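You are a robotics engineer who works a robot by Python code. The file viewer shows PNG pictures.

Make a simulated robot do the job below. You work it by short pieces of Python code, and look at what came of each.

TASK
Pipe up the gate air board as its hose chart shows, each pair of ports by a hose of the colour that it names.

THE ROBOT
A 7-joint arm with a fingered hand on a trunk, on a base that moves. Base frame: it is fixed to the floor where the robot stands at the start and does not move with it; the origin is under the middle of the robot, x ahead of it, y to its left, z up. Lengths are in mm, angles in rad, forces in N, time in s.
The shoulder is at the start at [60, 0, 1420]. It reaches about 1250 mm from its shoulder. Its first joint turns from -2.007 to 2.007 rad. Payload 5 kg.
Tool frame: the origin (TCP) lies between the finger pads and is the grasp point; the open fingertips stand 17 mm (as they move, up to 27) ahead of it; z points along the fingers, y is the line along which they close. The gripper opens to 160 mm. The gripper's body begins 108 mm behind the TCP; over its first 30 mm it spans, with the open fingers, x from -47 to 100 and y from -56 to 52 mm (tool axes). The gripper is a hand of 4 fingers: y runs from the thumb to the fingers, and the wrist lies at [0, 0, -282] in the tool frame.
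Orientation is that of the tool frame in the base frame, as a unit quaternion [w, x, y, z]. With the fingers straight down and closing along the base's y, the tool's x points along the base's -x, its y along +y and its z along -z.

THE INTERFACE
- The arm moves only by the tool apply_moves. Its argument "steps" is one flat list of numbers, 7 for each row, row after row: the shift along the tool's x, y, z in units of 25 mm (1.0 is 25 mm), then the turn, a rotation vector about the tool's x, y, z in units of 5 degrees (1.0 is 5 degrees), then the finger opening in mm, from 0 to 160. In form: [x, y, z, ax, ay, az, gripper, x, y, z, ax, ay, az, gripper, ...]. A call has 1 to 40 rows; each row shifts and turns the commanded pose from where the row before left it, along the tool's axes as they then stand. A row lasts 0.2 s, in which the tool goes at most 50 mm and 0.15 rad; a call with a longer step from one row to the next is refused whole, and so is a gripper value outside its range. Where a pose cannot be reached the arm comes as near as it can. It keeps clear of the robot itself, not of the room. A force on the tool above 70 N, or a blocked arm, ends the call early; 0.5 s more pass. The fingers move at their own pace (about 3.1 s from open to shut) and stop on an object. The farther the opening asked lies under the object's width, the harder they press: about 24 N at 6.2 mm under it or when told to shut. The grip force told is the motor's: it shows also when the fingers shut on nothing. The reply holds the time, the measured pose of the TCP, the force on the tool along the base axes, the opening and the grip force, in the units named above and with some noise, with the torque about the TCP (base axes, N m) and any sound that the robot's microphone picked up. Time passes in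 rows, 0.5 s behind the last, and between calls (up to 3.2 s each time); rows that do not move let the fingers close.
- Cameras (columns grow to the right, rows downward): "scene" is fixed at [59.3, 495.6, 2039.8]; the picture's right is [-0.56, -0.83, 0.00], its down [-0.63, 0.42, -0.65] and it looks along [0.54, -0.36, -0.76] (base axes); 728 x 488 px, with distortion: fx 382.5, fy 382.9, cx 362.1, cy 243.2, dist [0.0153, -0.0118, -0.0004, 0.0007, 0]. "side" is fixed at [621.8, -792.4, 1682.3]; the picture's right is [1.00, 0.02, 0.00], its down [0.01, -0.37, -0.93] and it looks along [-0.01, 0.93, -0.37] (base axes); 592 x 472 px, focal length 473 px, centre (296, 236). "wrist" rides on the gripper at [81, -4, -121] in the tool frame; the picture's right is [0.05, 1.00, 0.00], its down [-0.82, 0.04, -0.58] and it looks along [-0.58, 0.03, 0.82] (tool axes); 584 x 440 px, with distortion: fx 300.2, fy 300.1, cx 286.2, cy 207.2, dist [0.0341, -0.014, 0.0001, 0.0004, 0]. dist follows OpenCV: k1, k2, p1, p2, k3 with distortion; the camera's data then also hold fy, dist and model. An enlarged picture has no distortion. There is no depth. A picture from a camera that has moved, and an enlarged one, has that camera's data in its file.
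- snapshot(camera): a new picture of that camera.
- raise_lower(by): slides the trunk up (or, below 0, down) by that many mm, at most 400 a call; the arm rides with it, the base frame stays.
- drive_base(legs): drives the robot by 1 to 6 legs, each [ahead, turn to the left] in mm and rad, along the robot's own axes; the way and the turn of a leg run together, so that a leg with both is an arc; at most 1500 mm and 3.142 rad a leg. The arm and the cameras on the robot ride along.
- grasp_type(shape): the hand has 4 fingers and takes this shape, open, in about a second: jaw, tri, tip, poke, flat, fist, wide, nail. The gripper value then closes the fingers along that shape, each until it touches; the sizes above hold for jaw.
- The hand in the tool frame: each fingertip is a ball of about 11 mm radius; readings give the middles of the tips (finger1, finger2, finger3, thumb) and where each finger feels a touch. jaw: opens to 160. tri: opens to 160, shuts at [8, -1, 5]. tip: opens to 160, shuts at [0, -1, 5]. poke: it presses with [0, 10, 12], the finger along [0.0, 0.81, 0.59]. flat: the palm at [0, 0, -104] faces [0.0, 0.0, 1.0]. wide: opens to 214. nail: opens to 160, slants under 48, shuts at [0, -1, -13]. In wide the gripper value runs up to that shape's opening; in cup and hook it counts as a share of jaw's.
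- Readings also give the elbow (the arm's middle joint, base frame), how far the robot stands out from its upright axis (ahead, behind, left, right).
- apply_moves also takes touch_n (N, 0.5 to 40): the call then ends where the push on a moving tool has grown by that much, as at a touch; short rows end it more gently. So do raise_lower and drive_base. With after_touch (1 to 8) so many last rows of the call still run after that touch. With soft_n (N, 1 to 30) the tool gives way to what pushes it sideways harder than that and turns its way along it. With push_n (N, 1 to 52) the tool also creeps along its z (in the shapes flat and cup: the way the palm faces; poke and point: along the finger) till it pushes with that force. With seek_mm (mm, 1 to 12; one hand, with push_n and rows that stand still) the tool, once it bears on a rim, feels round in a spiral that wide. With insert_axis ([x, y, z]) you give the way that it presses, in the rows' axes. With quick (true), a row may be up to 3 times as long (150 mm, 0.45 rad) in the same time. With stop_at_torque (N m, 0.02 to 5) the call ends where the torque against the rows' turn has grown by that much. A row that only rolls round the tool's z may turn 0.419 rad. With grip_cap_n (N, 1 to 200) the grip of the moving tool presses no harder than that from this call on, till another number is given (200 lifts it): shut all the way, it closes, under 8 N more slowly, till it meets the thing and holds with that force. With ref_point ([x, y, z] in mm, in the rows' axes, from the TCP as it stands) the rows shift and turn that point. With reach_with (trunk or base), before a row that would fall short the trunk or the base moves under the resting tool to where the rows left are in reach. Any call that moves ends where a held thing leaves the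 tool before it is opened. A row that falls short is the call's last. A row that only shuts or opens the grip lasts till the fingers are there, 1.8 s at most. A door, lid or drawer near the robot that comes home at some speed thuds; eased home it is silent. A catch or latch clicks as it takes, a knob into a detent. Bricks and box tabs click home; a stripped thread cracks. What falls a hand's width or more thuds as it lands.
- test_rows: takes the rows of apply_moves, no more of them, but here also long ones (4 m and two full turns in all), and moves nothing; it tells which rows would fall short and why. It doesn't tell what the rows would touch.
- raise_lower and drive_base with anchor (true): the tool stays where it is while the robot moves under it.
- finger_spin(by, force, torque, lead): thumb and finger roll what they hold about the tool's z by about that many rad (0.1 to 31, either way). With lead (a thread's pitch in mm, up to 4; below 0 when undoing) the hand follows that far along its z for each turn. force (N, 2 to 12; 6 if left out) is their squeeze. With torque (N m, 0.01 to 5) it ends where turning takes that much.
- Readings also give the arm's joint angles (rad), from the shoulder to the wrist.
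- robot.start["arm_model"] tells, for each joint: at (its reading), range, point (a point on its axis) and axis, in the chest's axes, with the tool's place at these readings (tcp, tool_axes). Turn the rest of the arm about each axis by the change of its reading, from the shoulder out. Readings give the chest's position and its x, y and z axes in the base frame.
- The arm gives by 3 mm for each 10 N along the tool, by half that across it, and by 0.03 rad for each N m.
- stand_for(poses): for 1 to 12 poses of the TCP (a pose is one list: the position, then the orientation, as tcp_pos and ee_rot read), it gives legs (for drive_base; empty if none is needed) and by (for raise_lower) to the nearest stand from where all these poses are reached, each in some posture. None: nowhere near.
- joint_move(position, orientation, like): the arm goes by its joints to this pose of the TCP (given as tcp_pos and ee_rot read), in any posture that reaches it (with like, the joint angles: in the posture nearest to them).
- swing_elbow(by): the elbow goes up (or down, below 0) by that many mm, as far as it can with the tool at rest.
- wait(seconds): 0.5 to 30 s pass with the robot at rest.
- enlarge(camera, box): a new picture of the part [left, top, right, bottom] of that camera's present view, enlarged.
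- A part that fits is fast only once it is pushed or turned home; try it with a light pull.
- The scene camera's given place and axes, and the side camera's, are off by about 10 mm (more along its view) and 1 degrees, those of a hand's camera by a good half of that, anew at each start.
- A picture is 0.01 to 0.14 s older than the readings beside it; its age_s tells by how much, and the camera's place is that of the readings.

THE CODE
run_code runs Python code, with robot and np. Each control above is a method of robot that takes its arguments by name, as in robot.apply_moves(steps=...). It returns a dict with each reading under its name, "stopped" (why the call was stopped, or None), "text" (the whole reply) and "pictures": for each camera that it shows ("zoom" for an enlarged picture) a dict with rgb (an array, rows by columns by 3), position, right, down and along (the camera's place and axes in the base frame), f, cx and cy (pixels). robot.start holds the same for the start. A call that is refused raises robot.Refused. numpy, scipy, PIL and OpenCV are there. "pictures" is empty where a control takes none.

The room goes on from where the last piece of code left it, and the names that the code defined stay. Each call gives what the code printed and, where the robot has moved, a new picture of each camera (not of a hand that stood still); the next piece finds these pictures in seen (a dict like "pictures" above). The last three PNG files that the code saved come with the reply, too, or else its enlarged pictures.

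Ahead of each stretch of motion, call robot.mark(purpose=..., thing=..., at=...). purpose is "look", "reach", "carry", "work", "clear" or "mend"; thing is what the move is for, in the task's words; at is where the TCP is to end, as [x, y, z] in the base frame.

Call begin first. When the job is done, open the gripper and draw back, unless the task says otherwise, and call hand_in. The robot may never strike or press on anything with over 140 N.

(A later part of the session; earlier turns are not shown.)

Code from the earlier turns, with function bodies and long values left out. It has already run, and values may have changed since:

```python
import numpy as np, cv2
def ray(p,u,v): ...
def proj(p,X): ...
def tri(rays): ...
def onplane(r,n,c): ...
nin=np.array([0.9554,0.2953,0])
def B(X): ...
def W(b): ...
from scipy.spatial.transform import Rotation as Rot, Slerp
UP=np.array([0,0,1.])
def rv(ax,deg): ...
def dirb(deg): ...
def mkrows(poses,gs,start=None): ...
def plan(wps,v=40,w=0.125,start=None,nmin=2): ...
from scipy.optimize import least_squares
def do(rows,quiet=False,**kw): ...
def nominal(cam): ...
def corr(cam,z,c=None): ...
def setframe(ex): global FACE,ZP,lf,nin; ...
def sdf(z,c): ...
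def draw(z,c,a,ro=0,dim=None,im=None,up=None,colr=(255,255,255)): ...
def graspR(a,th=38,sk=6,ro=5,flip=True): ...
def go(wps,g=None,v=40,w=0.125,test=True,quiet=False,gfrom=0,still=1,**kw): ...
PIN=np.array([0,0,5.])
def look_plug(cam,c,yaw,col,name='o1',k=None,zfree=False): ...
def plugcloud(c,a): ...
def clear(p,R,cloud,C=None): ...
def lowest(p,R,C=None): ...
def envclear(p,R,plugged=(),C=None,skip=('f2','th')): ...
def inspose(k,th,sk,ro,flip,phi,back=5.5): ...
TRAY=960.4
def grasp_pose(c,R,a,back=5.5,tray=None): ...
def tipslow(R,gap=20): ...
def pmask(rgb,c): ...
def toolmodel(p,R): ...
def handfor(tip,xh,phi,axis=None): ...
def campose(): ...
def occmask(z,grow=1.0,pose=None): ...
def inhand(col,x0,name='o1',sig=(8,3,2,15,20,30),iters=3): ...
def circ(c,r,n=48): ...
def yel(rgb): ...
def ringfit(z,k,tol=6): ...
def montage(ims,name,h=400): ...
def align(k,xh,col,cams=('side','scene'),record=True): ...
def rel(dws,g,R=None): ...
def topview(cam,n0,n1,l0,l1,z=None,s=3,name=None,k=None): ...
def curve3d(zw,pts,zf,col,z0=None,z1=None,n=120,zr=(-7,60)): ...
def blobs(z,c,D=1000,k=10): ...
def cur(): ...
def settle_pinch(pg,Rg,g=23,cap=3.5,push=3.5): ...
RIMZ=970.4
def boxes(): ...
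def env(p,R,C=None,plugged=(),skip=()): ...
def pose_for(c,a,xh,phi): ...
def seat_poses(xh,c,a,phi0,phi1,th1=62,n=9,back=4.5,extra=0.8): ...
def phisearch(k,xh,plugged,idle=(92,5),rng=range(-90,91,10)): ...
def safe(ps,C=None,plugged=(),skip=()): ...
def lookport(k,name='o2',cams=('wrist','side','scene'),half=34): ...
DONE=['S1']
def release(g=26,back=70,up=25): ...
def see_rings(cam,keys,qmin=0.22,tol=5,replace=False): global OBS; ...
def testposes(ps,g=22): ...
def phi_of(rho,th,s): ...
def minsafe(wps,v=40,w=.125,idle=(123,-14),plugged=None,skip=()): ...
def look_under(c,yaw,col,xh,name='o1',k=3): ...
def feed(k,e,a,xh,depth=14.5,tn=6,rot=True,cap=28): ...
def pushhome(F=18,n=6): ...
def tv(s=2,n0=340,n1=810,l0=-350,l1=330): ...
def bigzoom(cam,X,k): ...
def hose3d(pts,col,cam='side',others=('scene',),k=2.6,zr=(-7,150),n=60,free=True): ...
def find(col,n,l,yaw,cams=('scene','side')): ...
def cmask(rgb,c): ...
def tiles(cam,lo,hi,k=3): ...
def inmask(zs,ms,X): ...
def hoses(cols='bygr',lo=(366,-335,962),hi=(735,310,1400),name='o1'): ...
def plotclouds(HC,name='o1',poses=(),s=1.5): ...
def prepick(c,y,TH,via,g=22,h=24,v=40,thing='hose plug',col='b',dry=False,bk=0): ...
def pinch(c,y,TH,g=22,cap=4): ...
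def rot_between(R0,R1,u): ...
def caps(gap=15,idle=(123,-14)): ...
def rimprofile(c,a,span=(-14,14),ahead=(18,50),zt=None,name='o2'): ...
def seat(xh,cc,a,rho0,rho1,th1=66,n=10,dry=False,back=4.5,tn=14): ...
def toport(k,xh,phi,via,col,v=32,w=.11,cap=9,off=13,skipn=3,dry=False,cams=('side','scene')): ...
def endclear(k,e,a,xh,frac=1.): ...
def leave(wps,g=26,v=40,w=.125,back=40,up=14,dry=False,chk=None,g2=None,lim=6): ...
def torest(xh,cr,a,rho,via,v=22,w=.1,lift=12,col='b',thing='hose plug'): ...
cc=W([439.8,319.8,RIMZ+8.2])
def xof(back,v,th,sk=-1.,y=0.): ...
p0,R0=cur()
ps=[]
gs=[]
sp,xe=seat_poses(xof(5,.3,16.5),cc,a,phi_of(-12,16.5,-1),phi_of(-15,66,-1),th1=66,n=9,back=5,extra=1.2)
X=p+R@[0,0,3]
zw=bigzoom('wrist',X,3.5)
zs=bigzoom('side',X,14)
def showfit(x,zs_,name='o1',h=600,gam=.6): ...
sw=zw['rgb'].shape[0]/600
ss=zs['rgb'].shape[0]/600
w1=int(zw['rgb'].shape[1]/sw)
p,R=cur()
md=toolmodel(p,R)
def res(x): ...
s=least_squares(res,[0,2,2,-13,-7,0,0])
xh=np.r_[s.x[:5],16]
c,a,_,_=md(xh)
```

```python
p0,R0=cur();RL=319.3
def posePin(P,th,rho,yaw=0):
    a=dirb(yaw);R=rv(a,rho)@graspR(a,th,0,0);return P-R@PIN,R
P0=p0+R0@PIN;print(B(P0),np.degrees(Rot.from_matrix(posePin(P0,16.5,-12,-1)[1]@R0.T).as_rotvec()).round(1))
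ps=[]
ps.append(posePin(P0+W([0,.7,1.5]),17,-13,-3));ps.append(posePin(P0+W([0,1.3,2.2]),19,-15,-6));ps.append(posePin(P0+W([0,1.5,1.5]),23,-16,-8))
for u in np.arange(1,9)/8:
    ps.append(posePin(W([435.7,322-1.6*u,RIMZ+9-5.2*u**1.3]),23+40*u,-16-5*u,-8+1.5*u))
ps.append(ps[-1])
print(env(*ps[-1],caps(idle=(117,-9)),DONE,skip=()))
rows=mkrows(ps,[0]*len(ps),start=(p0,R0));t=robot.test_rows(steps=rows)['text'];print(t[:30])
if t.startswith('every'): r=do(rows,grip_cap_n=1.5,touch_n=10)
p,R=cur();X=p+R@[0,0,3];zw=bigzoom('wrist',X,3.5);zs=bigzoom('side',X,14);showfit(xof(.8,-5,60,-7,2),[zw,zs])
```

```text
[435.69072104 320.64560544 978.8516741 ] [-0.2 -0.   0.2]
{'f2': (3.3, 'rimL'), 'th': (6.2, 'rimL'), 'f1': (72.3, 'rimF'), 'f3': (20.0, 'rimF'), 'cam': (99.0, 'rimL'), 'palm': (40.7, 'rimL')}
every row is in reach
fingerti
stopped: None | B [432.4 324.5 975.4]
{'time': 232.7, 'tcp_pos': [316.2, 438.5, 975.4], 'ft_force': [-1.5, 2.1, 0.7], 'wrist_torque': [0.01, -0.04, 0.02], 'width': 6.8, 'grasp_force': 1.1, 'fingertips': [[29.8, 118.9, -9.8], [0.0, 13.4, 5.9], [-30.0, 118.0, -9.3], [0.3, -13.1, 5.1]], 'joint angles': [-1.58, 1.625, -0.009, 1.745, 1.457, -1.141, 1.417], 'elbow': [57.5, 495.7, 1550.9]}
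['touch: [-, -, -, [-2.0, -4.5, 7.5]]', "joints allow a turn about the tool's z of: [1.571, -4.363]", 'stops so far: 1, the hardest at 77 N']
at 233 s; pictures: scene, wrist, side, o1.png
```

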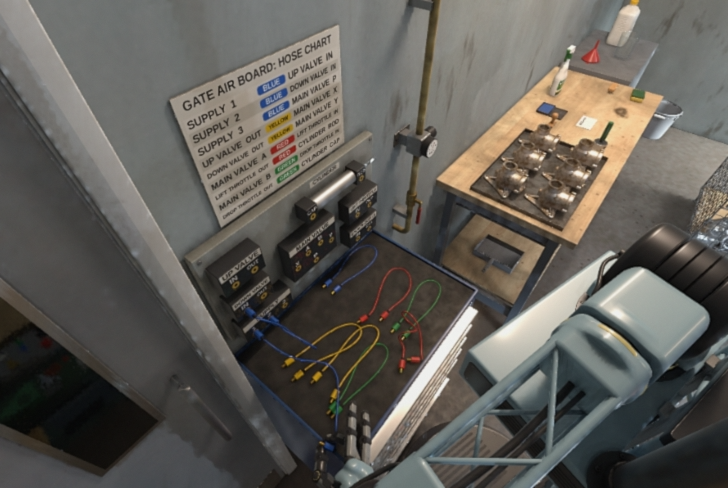

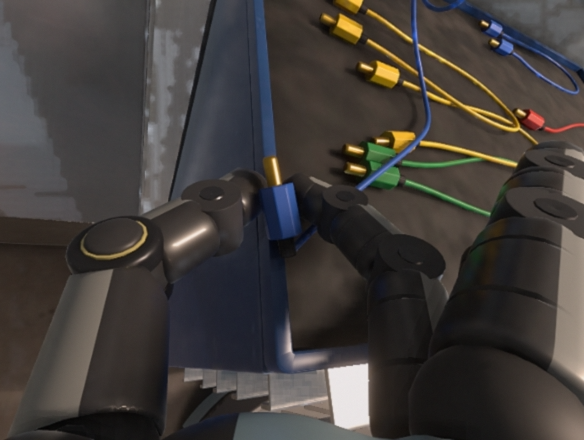

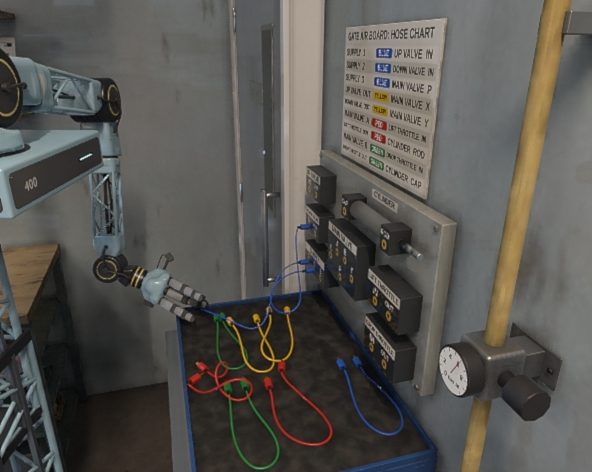

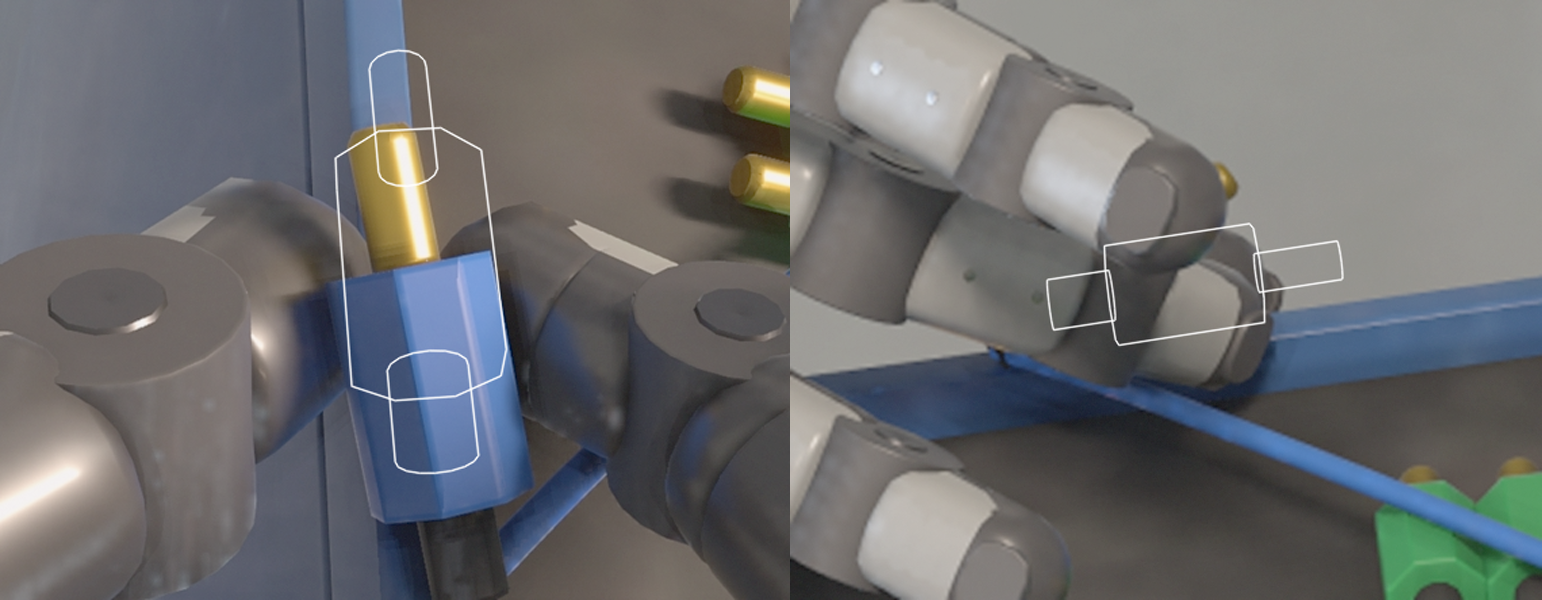

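```python
p0,R0=cur();P0=p0+R0@PIN;print(B(P0))
w=[posePin(P0+W([-1,.5,7]),58,-19,-6),posePin(P0+W([-3,-1,16]),50,-13,-4),posePin(W([426,300,989]),40,-8,0),posePin(W([416,272,984]),32,-4,5)]
ps=plan(w,v=9,w=.07,start=(p0,R0));ps+=[ps[-1]]
print([ (x[0],x[1]) for x in safe(ps,caps(gap=3,idle=(118,-9)),DONE)])
robot.mark(purpose='mend',thing='blue hose plug: lay it back on the tray',at=[float(x) for x in ps[-1][0]])
rows=mkrows(ps,[0]*len(ps),start=(p0,R0));t=robot.test_rows(steps=rows)['text'];print(t[:30])
if t.startswith('every'): r=do(rows)
p,R=cur();X=p+R@[0,0,3];zw=bigzoom('wrist',X,2);zs=bigzoom('side',X,9);montage([(255*(z['rgb']/255.)**.6).astype(np.uint8) for z in (zw,zs)],'o2',h=600)
```

```text
[434.75521932 321.97677851 973.1968484 ]
[(-2.0, 'f2/rimL'), (1.6, 'f2/rimL'), (5.7, 'th/rimL'), (8.5, 'th/rimL'), (9.0, 'th/rimL'), (6.1, 'th/rimL'), (5.3, 'th/rimL'), (5.6, 'th/rimL'), (8.1, 'th/rimL'), (12.7, 'th/rimL'), (11.9, 'th/tray'), (11.5, 'th/tray'), (11.5, 'th/tray')]
every row is in reach
fingerti
stopped: stopped in row 9: the held thing left the tool; the commanded pose is now the measured one | B [423.5 302.1 994.5]
{'time': 234.9, 'tcp_pos': [314.4, 414.4, 994.5], 'ft_force': [-0.6, -0.2, -0.1], 'wrist_torque': [-0.02, -0.06, -0.05], 'width': 0.1, 'grasp_force': 1.6, 'fingertips': [[29.8, 120.3, -11.3], [-0.1, 10.5, 7.1], [-30.0, 118.0, -9.3], [-0.4, -10.0, 3.9]], 'joint angles': [-1.379, 1.407, 0.007, 2.054, 0.967, -0.866, 1.74], 'elbow': [155.3, 489.0, 1654.8]}
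["joints allow a turn about the tool's z of: [2.094, -1.222]", 'stops so far: 1, the hardest at 77 N', 'stopped in row 9: the held thing left the tool; the commanded pose is now the measured one']
at 235 s; pictures: scene, wrist, side, o2.png
```

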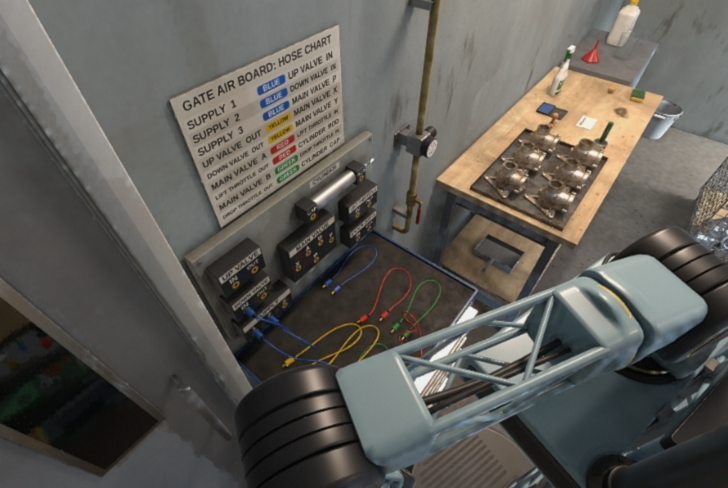

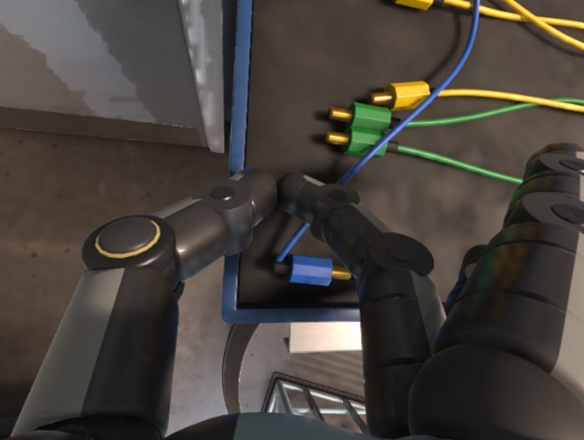

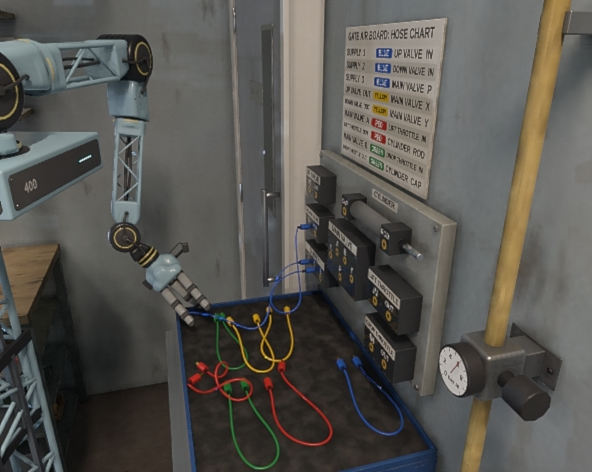

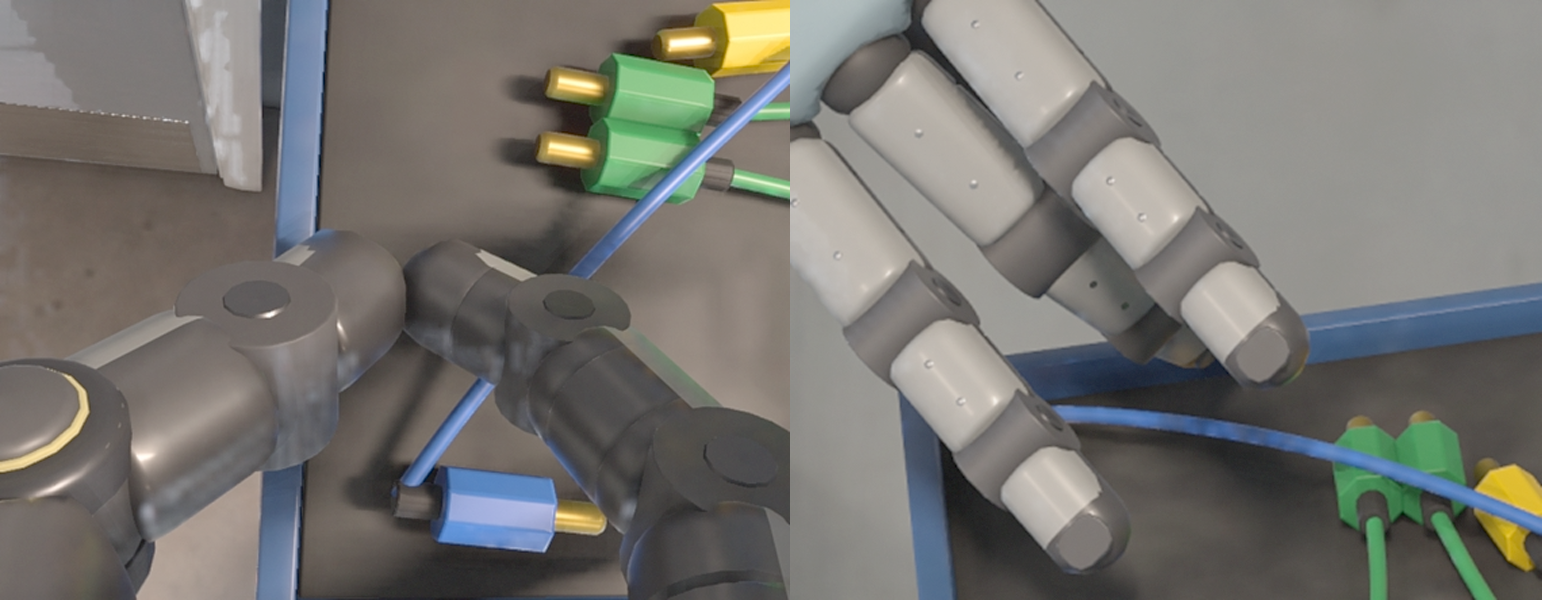

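```python
zw=corr('wrist',nominal('wrist'));c=onplane(ray(zw,311,270),[0,0,1],ZP);c,y=look_plug('wrist',c,-98,'b',name='o2')
print('boot tip',B(c-dirb(y)*21))
def hosepts(px,zf,col,zw,zr=(-7,60),n=40):
    # px: hose pixels in zw; zf: other zoomed views
    X,C=curve3d(zw,px,zf,col,n=n,zr=zr);ims=[]
    for z in [zw]+zf:
        im=z['rgb'].copy()
        for u in proj(z,X): cv2.circle(im,(int(u[0]),int(u[1])),1,(255,255,255),-1)
        ims.append(im)
    montage(ims,'o1',h=520);return X,C
zs=bigzoom('side',W([480,240,980]),5)
Xh,Ch=hosepts([(281,257),(305,226),(345,181),(385,142),(420,110),(450,78),(468,45),(476,10)],[zs],'b',zw)
for x,c_ in list(zip(Xh,Ch))[::2]: print((B(x)-[0,0,TRAY]).round(1),round(c_,1))
```

```text
wrist plug [382.8 274.2 -94.3] moved [0.2 1.4] fit 35
boot tip [384.39111845 295.114983   968.27233203]
[389.5 290.9   8.9] 4.2
[397.9 286.5  10.4] -3.9
[405.8 281.4  11.4] -3.3
[413.5 275.8  12.6] -3.8
[421.  269.8  13.6] -3.1
[428.3 263.5  15.1] 4.3
[435.7 256.6  15.6] 13.6
[442.8 249.8  17.1] -0.9
[449.8 242.8  18.6] -3.0
[457.1 235.3  19.1] -3.1
[464.6 227.7  19.6] -2.9
[472.5 219.8  19.6] -3.2
[480.8 211.6  19.1] -3.3
[489.8 203.1  18.1] -2.7
[499.9 194.1  16.1] -2.9
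[510.8 185.   13.9] -3.4
[523.2 175.7  10.6] -3.9
[536.  167.6   8.1] -3.6
[548.8 161.6   6.9] -4.0
[560.3 159.3   8.1] -3.4
at 235 s; pictures: o2.png, o1.png
```

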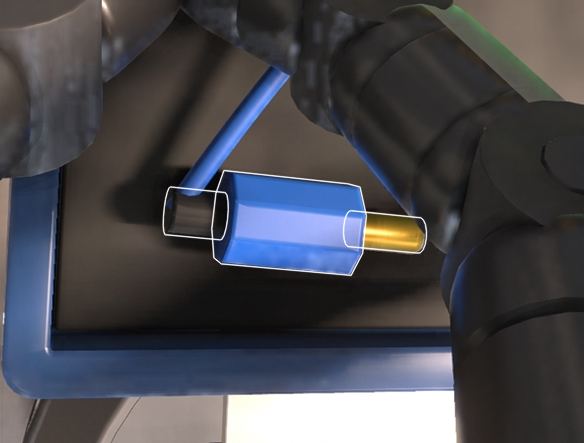

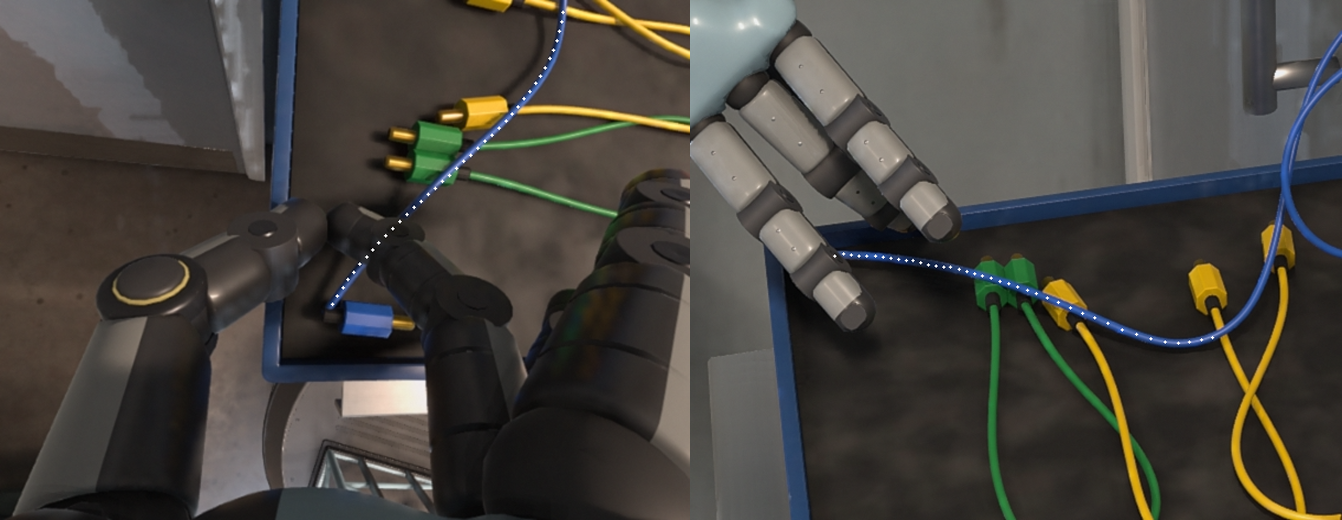

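```python
Hp=W([433,259.3,ZP]);a=dirb(136);Rg=graspR(a,5,0,-2.2);pg=grasp_pose(Hp,Rg,a,back=0);print(B(pg),B(pg+Rg@PIN)[2]-TRAY)
p0,R0=cur();wps=[(W([424,288,1012]),rot_between(R0,Rg,.3)),(pg+UP*24,Rg)]
print(minsafe(wps,idle=(122,-13)))
robot.mark(purpose='mend',thing='blue hose: lay its free plug out straight',at=[float(x) for x in pg])
r=go(wps,g=22,v=30)
if r:
    zw=corr('wrist',nominal('wrist'));im=zw['rgb'].copy()
    for u in proj(zw,Xh): cv2.circle(im,(int(u[0]),int(u[1])),1,(255,255,255),-1)
    montage([im],'o1',h=800)
```

```text
[433.44629767 259.13482667 978.48138687] 13.104084773242562
(21, 0, (5.4, 'th/rimL'))
stopped: None | B [ 436.2  258.2 1004.1]
{'time': 239.7, 'tcp_pos': [339.6, 376.3, 1004.1], 'ft_force': [0.4, -0.4, 0.1], 'wrist_torque': [0.06, 0.02, 0.01], 'width': 21.0, 'grasp_force': 0.0, 'fingertips': [[30.1, 123.9, -14.3], [-0.3, 21.9, 6.8], [-29.4, 123.4, -15.1], [-0.3, -23.4, 4.0]], 'joint angles': [-1.119, 1.253, -0.237, 2.014, -1.325, -0.321, 1.243], 'elbow': [282.4, 434.2, 1733.2]}
["joints allow a turn about the tool's z of: [5.236, -4.538]", 'stops so far: 1, the hardest at 77 N']
err [ 2.7 -0.9  1.6] [ 0.63 -0.13  0.02]
at 240 s; pictures: scene, wrist, side, o1.png
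```

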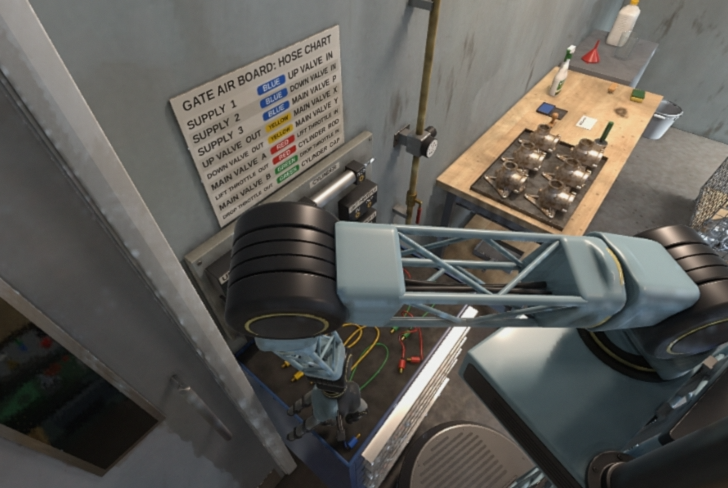

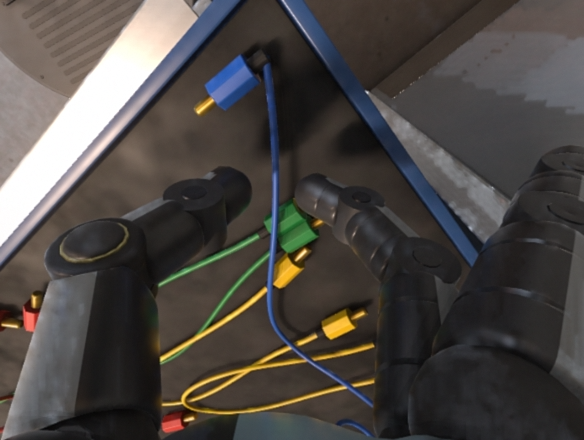

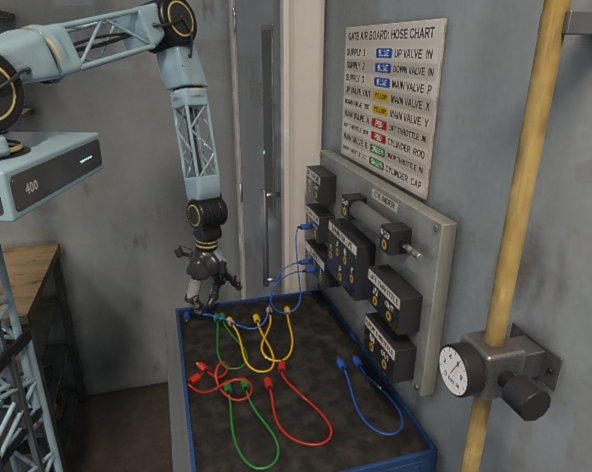

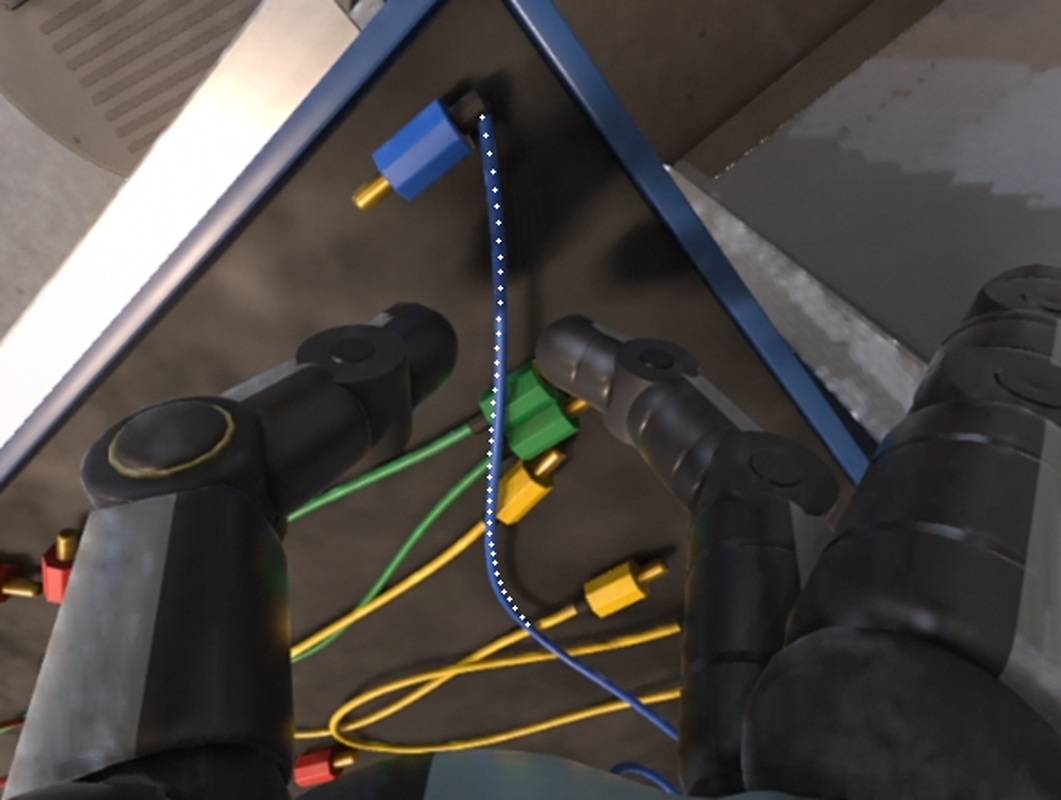

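```python
r=settle_pinch(pg,Rg,g=16,cap=5,push=3)
p,R=cur()
wps=[(p+W([1,-2,35]),R),(W([440,225,p[2]+70]),R),(W([448,158,p[2]+62]),R),(W([455,128,p[2]+32]),R),(W([461,103,p[2]+8]),R)]
print(minsafe(wps,v=18,idle=(105,0)))
robot.mark(purpose='mend',thing='blue hose: lay its free plug out straight',at=[float(x) for x in wps[-1][0]])
r=go(wps,g=0,v=18)
zs=bigzoom('side',W([450,170,980]),5);montage([zs['rgb']],'o1',h=600)
```

```text
stopped: None | B [433.4 260.4 980. ]
{'time': 243.1, 'tcp_pos': [336.3, 377.6, 980.0], 'ft_force': [-1.7, -0.8, 5.9], 'wrist_torque': [-0.1, 0.03, -0.06], 'width': 0.0, 'grasp_force': 5.3, 'fingertips': [[30.1, 119.1, -9.9], [-0.1, 11.1, 7.2], [-29.8, 124.8, -15.3], [0.3, -12.0, 5.8]], 'joint angles': [-1.108, 1.297, -0.218, 1.976, -1.326, -0.305, 1.251], 'elbow': [286.5, 438.3, 1715.3]}
['mean force: [0.0, 0.13, 2.27]', 'touch: [-, [-6.3, 10.0, 20.3], -, [-8.3, -14.5, 21.3]]', "joints allow a turn about the tool's z of: [5.236, -4.538]", 'stops so far: 1, the hardest at 77 N']
(15, 0, (-5.1, 'f3/rimL'))
stopped: None | B [463.1 104.4 986.6]
{'time': 246.8, 'tcp_pos': [411.0, 237.5, 986.6], 'ft_force': [0.2, 0.6, -1.3], 'wrist_torque': [-0.02, 0.01, -0.01], 'width': 0.0, 'grasp_force': 3.2, 'fingertips': [[30.2, 107.0, -2.0], [-0.4, 10.9, 6.9], [-30.2, 106.2, -1.1], [0.8, -12.1, 4.6]], 'joint angles': [-0.967, 1.346, -0.386, 2.065, -1.21, -0.487, 0.915], 'elbow': [355.4, 395.7, 1692.9]}
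["joints allow a turn about the tool's z of: [5.411, -3.142]", 'stops so far: 1, the hardest at 77 N']
err [ 2.1  1.4 -1.6] [0.33 0.02 0.01]
at 247 s; pictures: scene, wrist, side, o1.png
```

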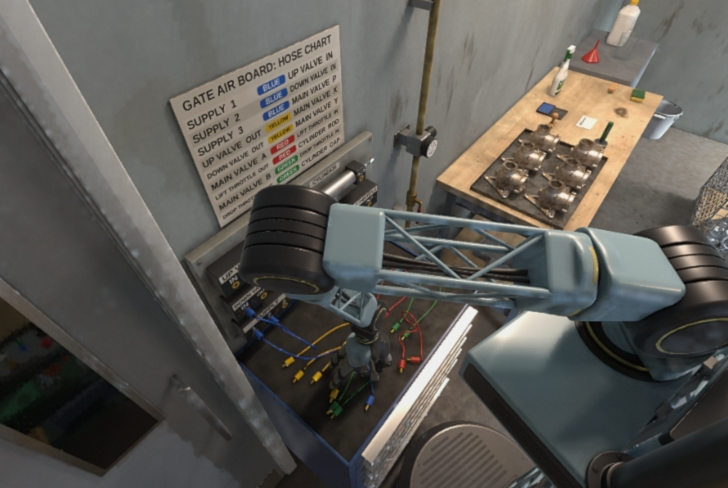

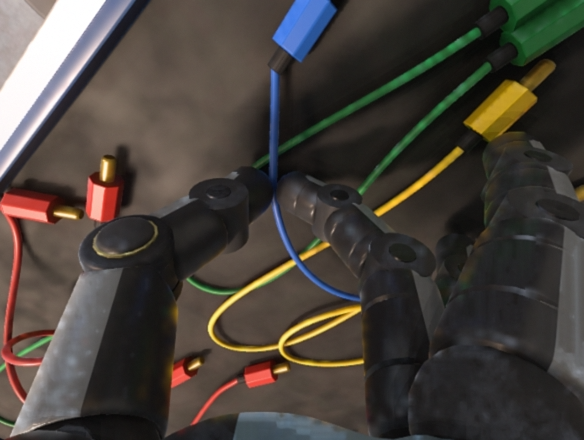

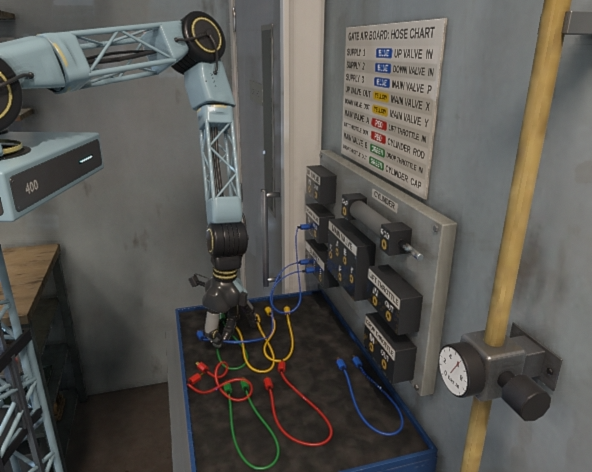

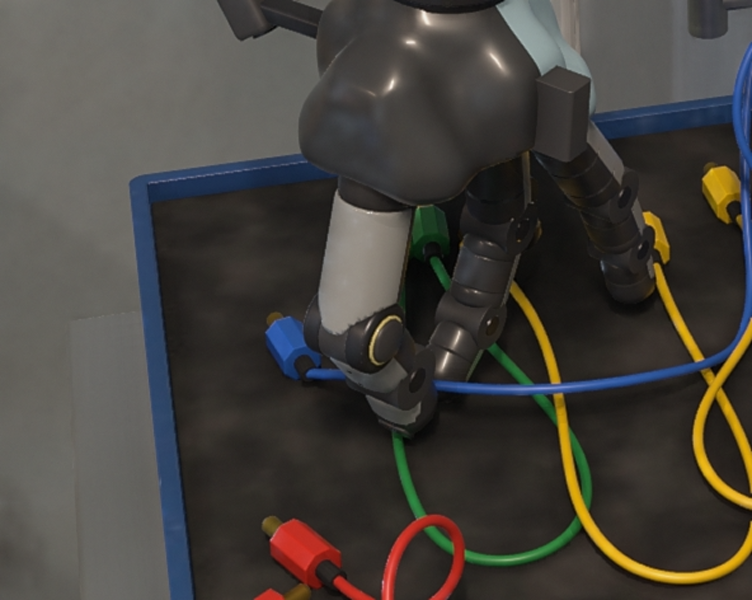

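```python
c,y=look_plug('scene',W([412,165,ZP]),105,'b',name=None)
TH=8;a=dirb(y);Rg=graspR(a,TH,0,-1.8);pg=grasp_pose(c,Rg,a,back=4);p0,R0=cur()
ps=[(p0,R0)]*2+plan([(p0+UP*20,R0),(pg+UP*26,Rg)],v=16,w=.1,start=(p0,R0));ps+=[ps[-1]]
robot.mark(purpose='reach',thing='blue hose (plug for UP VALVE IN)',at=[float(x) for x in pg])
r=do(mkrows(ps,[23]*len(ps),start=(p0,R0)))
c,y=look_plug('scene',c,y,'b',name=None);c,y=look_plug('wrist',c,y,'b')
```

```text
scene plug [413.2 163.3 103.2] moved [ 1.2 -1.7] fit 58
stopped: None | B [ 414.   159.8 1006.7]
{'time': 250.0, 'tcp_pos': [347.7, 275.8, 1006.7], 'ft_force': [-0.5, 0.5, -0.4], 'wrist_torque': [0.04, -0.02, 0.01], 'width': 23.1, 'grasp_force': 0.1, 'fingertips': [[29.9, 122.7, -14.1], [0.4, 22.3, 6.1], [-30.2, 123.8, -14.5], [-0.2, -23.4, 3.7]], 'joint angles': [-0.958, 1.283, -0.262, 2.178, -0.899, -0.504, 1.194], 'elbow': [349.6, 396.6, 1723.7]}
["joints allow a turn about the tool's z of: [4.712, -3.142]", 'stops so far: 1, the hardest at 77 N']
scene plug [400.5 171.4 231.7] moved [-12.7   8.1] fit 187
wrist plug [397.4 154.8 229.8] moved [ -3.1 -16.6] fit 17
at 250 s; pictures: scene, wrist, side, o1.png
```

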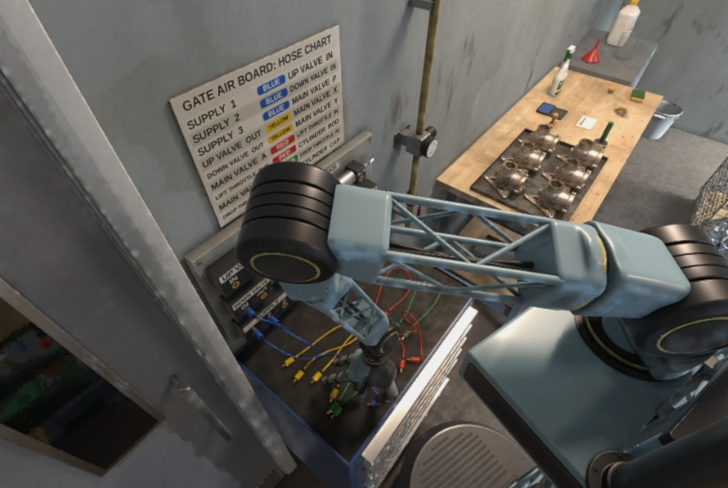

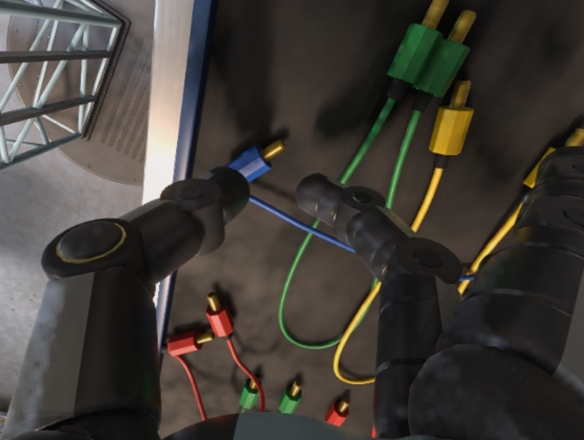

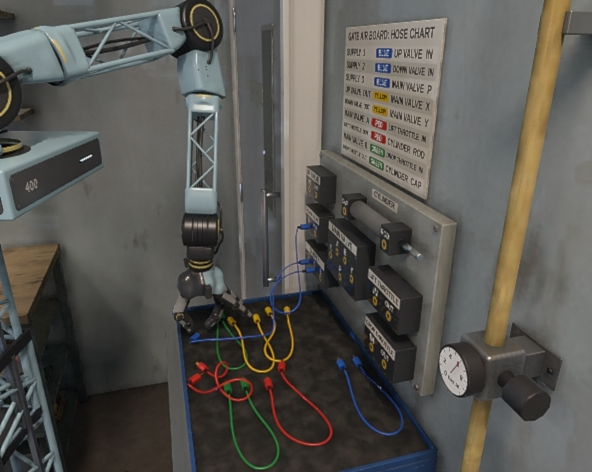

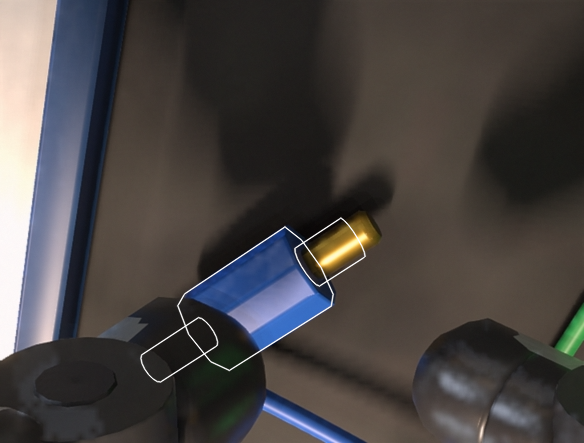

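```python
c,y=look_plug('wrist',W([397.4,154.8,ZP]),50,'b',name='o2')
zs=bigzoom('side',W([340,270,950]),8);zc=bigzoom('scene',W([340,270,950]),8);montage([zs['rgb'],zc['rgb']],'o1',h=480);print(zs['rgb'].shape,zc['rgb'].shape)
```

```text
wrist plug [397.3 154.8  49. ] moved [-0.1 -0. ] fit 42
(472, 592, 3) (485, 728, 3)
at 250 s; pictures: o2.png, o1.png
```

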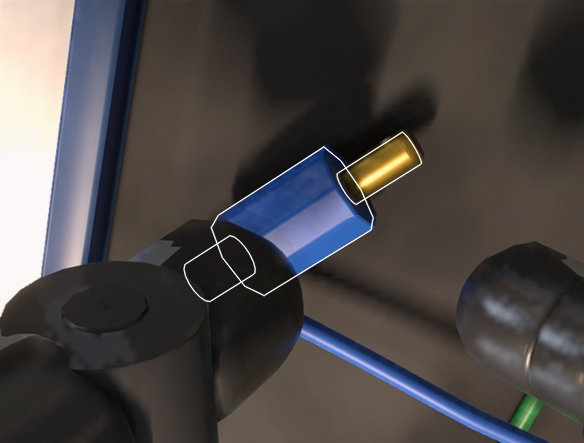

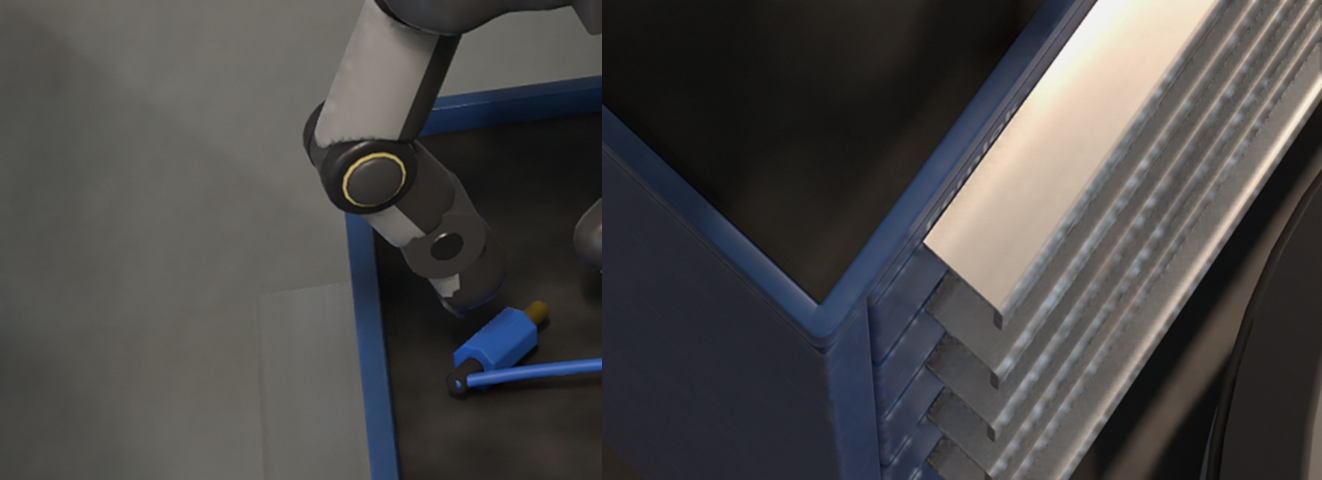

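```python
Xd,res_=tri([ray(zs,259*472/480,294*472/480),ray(zc,(1002-602)*485/480,315*485/480)]);print('handle corner',B(Xd).round(1),res_)
TH=8;yg=75;a=dirb(yg);Rg=graspR(a,TH,0,-1.8)
pg=grasp_pose(W([400.5,150.6,ZP]),Rg,a,back=0);print(B(pg),'thumb',B(pg+Rg@[0,-25,4]),'finger',B(pg+Rg@[0,24,6]))
print(clear(pg,Rg,plugcloud(c,dirb(y)),caps(gap=26)),env(pg,Rg,caps(gap=26),DONE))
if B(Xd)[2]<950:
    r=go([(pg+UP*14,Rg),(pg+UP*3,Rg)],g=26,v=9,w=.1,touch_n=5)
    c,y=look_plug('wrist',c,y,'b',name='o2')
```

```text
handle corner [320.8 275.2 928.4] [0.8950235633110406, 0.8950235633109879]
[400.47012272 149.88759261 978.94024368] thumb [376.35779454 156.92480186 975.76639494] finger [423.67675626 144.53388947 972.24770888]
{'f2': 7.9, 'th': -1.3, 'f1': 87.2, 'f3': 92.6, 'cam': 132.2, 'palm': 100.8} {'f2': (1.9, 'tray'), 'th': (2.9, 'rimF'), 'f1': (21.3, 'tray'), 'f3': (12.9, 'tray'), 'cam': (145.4, 'rimF'), 'palm': (105.9, 'rimF')}
stopped: None | B [400.5 151.5 980.6]
{'time': 252.3, 'tcp_pos': [337.3, 263.8, 980.6], 'ft_force': [-1.4, -0.5, -0.3], 'wrist_torque': [-0.03, 0.02, -0.04], 'width': 25.5, 'grasp_force': 0.1, 'fingertips': [[29.9, 122.7, -14.1], [0.5, 25.1, 5.9], [-30.2, 123.8, -14.5], [0.3, -25.4, 4.5]], 'joint angles': [-0.892, 1.344, -0.195, 2.199, -0.625, -0.571, 1.374], 'elbow': [376.9, 377.4, 1694.8]}
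['touch: [-, -, -, [-3.1, -15.3, 9.8]]', "joints allow a turn about the tool's z of: [4.189, -2.443]", 'stops so far: 1, the hardest at 77 N']
err [ 0.   1.6 -1.3] [0.47 0.47 0.2 ]
wrist plug [395.8 156.3  48.6] moved [-1.5  1.5] fit 53
at 252 s; pictures: scene, wrist, side, o2.png
```

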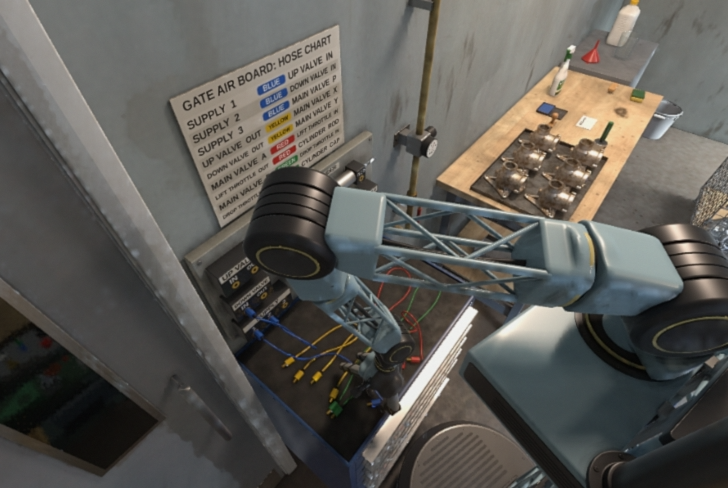

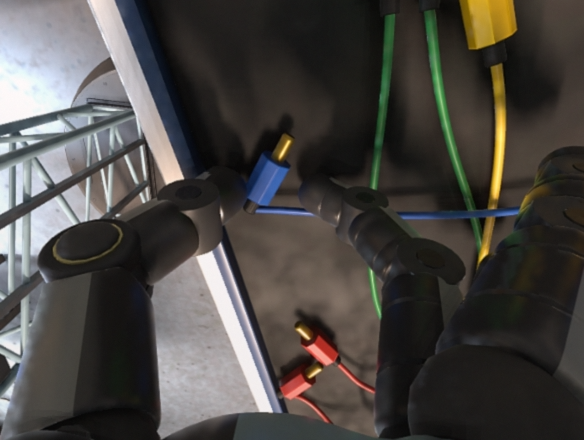

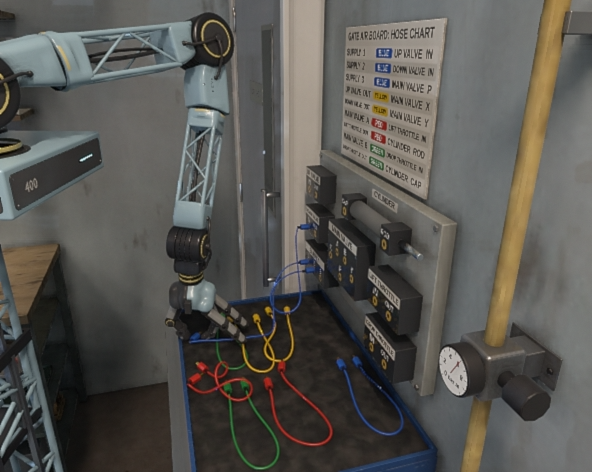

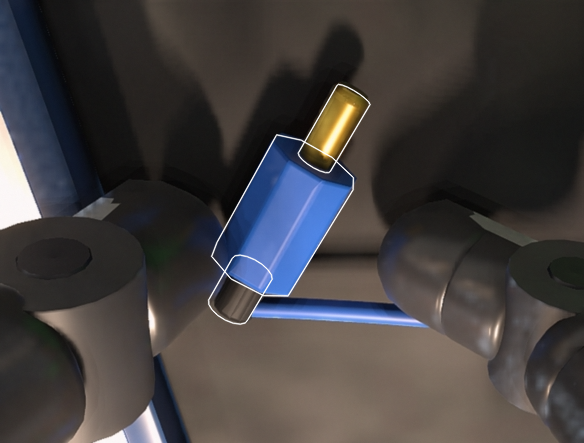

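```python
def pinch_here(g=26,cap=4,push=3.5,pre=None):
    p,R=cur();dn=[float(x) for x in R.T@(-UP)]
    rows=(rel(pre,g,R) if pre else [])+[0,0,0,0,0,0,g]*(4-len(pre or []))+[0,0,0,0,0,0,0]
    return do(rows,push_n=push,insert_axis=dn,grip_cap_n=cap)
r=pinch_here(26,pre=[list(B(a)*1.2)])
xh=inhand('b',xof(3,6,8),sig=(5,2,2,6,12,30))
```

```text
stopped: None | B [399.8 151.8 979.7]
{'time': 254.9, 'tcp_pos': [336.5, 263.9, 979.7], 'ft_force': [-0.3, -0.6, 2.3], 'wrist_torque': [-0.03, 0.05, -0.06], 'width': 13.2, 'grasp_force': 3.7, 'fingertips': [[30.4, 121.1, -11.4], [-0.6, 9.7, 6.7], [-30.2, 121.4, -10.9], [0.3, -25.4, 4.5]], 'joint angles': [-0.894, 1.346, -0.195, 2.196, -0.621, -0.571, 1.374], 'elbow': [376.4, 384.1, 1691.5]}
['mean force: [0.58, -0.18, 2.88]', 'touch: [-, [0.5, 3.6, 12.1], -, [-3.3, -15.3, 8.4]]', "joints allow a turn about the tool's z of: [4.189, -2.443]", 'stops so far: 1, the hardest at 77 N']
in hand [ 4.  -5.  12.1  6.6 18.9 22.1] fit 77 tip [410.6 179.5 968.3] pitch 1.0 yaw 56.2
at 255 s; pictures: scene, wrist, side, o1.png
```

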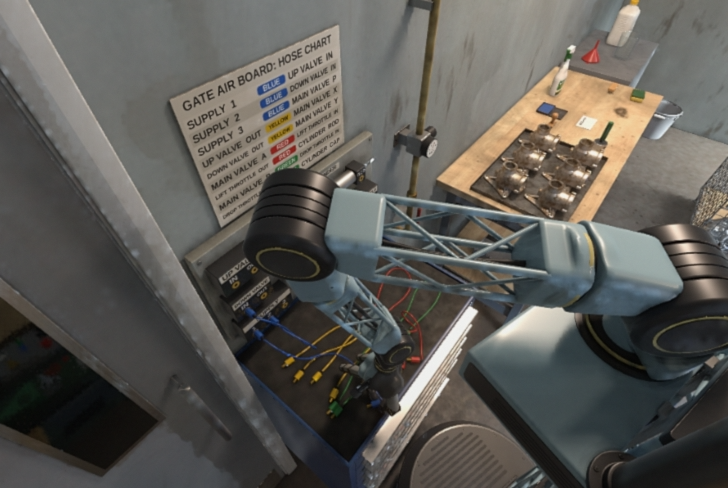

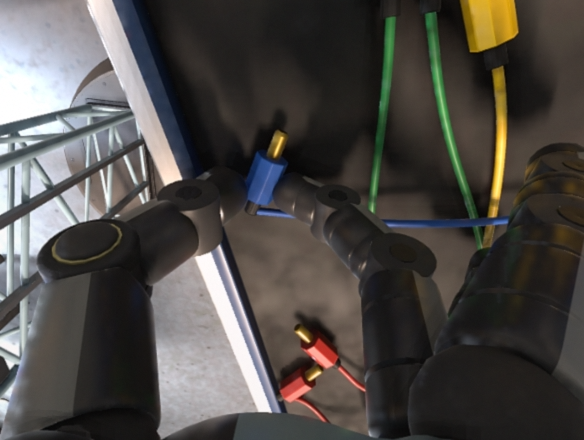

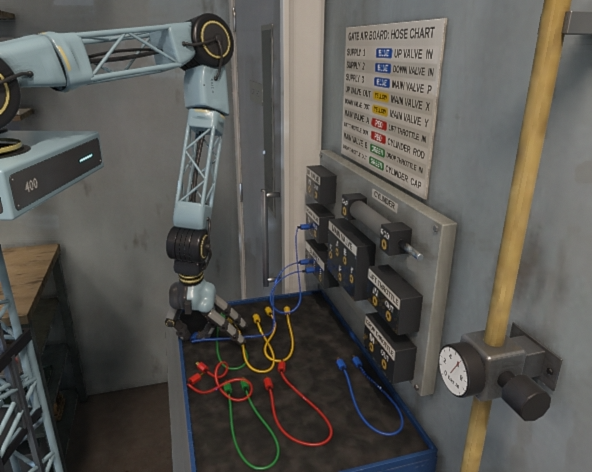

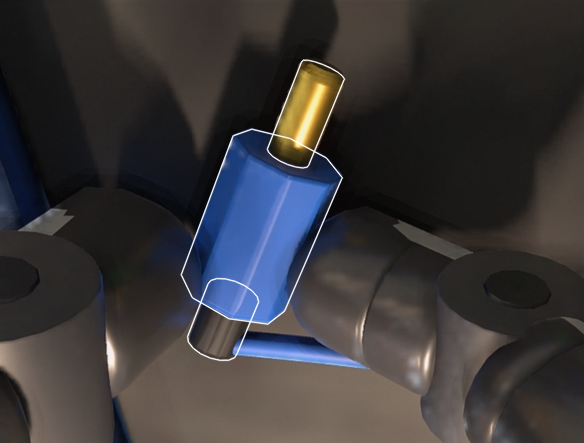

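```python
a=dirb(67);Rg=graspR(a,TH,0,-1.8);pg=grasp_pose(W([396,155.5,ZP]),Rg,a,back=0);p0,R0=cur()
print(clear(pg,Rg,plugcloud(W([396.3,158.2,ZP]),dirb(56)),caps(gap=22)),env(pg,Rg,caps(gap=22),DONE)['th'])
ps=[(p0+UP*2.5,R0)]+plan([(pg+UP*3,Rg)],v=4,w=.06,start=(p0+UP*2.5,R0))
robot.mark(purpose='mend',thing='blue hose plug: square the pinch',at=[float(x) for x in pg])
r=do(mkrows(ps,[22]*len(ps),start=(p0-UP*1,R0)))
c,y=look_plug('wrist',W([396.3,158.2,ZP]),56,'b',name='o2');p,R=cur();print('in tool',(R.T@(c-p)).round(1))
```

```text
{'f2': 4.0, 'th': 2.5, 'f1': 86.6, 'f3': 88.0, 'cam': 132.1, 'palm': 100.8} (1.4, 'rimF')
stopped: None | B [396.3 155.7 983.5]
{'time': 256.4, 'tcp_pos': [332.0, 266.6, 983.5], 'ft_force': [0.0, -0.6, 0.1], 'wrist_torque': [0.03, 0.01, 0.02], 'width': 23.1, 'grasp_force': 0.0, 'fingertips': [[30.7, 123.4, -15.1], [-0.3, 21.7, 6.4], [-30.7, 124.1, -14.1], [-0.4, -23.0, 4.4]], 'joint angles': [-0.901, 1.337, -0.173, 2.217, -0.513, -0.565, 1.428], 'elbow': [373.2, 384.7, 1695.6]}
["joints allow a turn about the tool's z of: [3.84, -2.443]", 'stops so far: 1, the hardest at 77 N']
wrist plug [393.5 158.6  63.6] moved [-2.8  0.4] fit 47
in tool [ 2.4 -4.4 14.9]
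at 256 s; pictures: scene, wrist, side, o2.png
```

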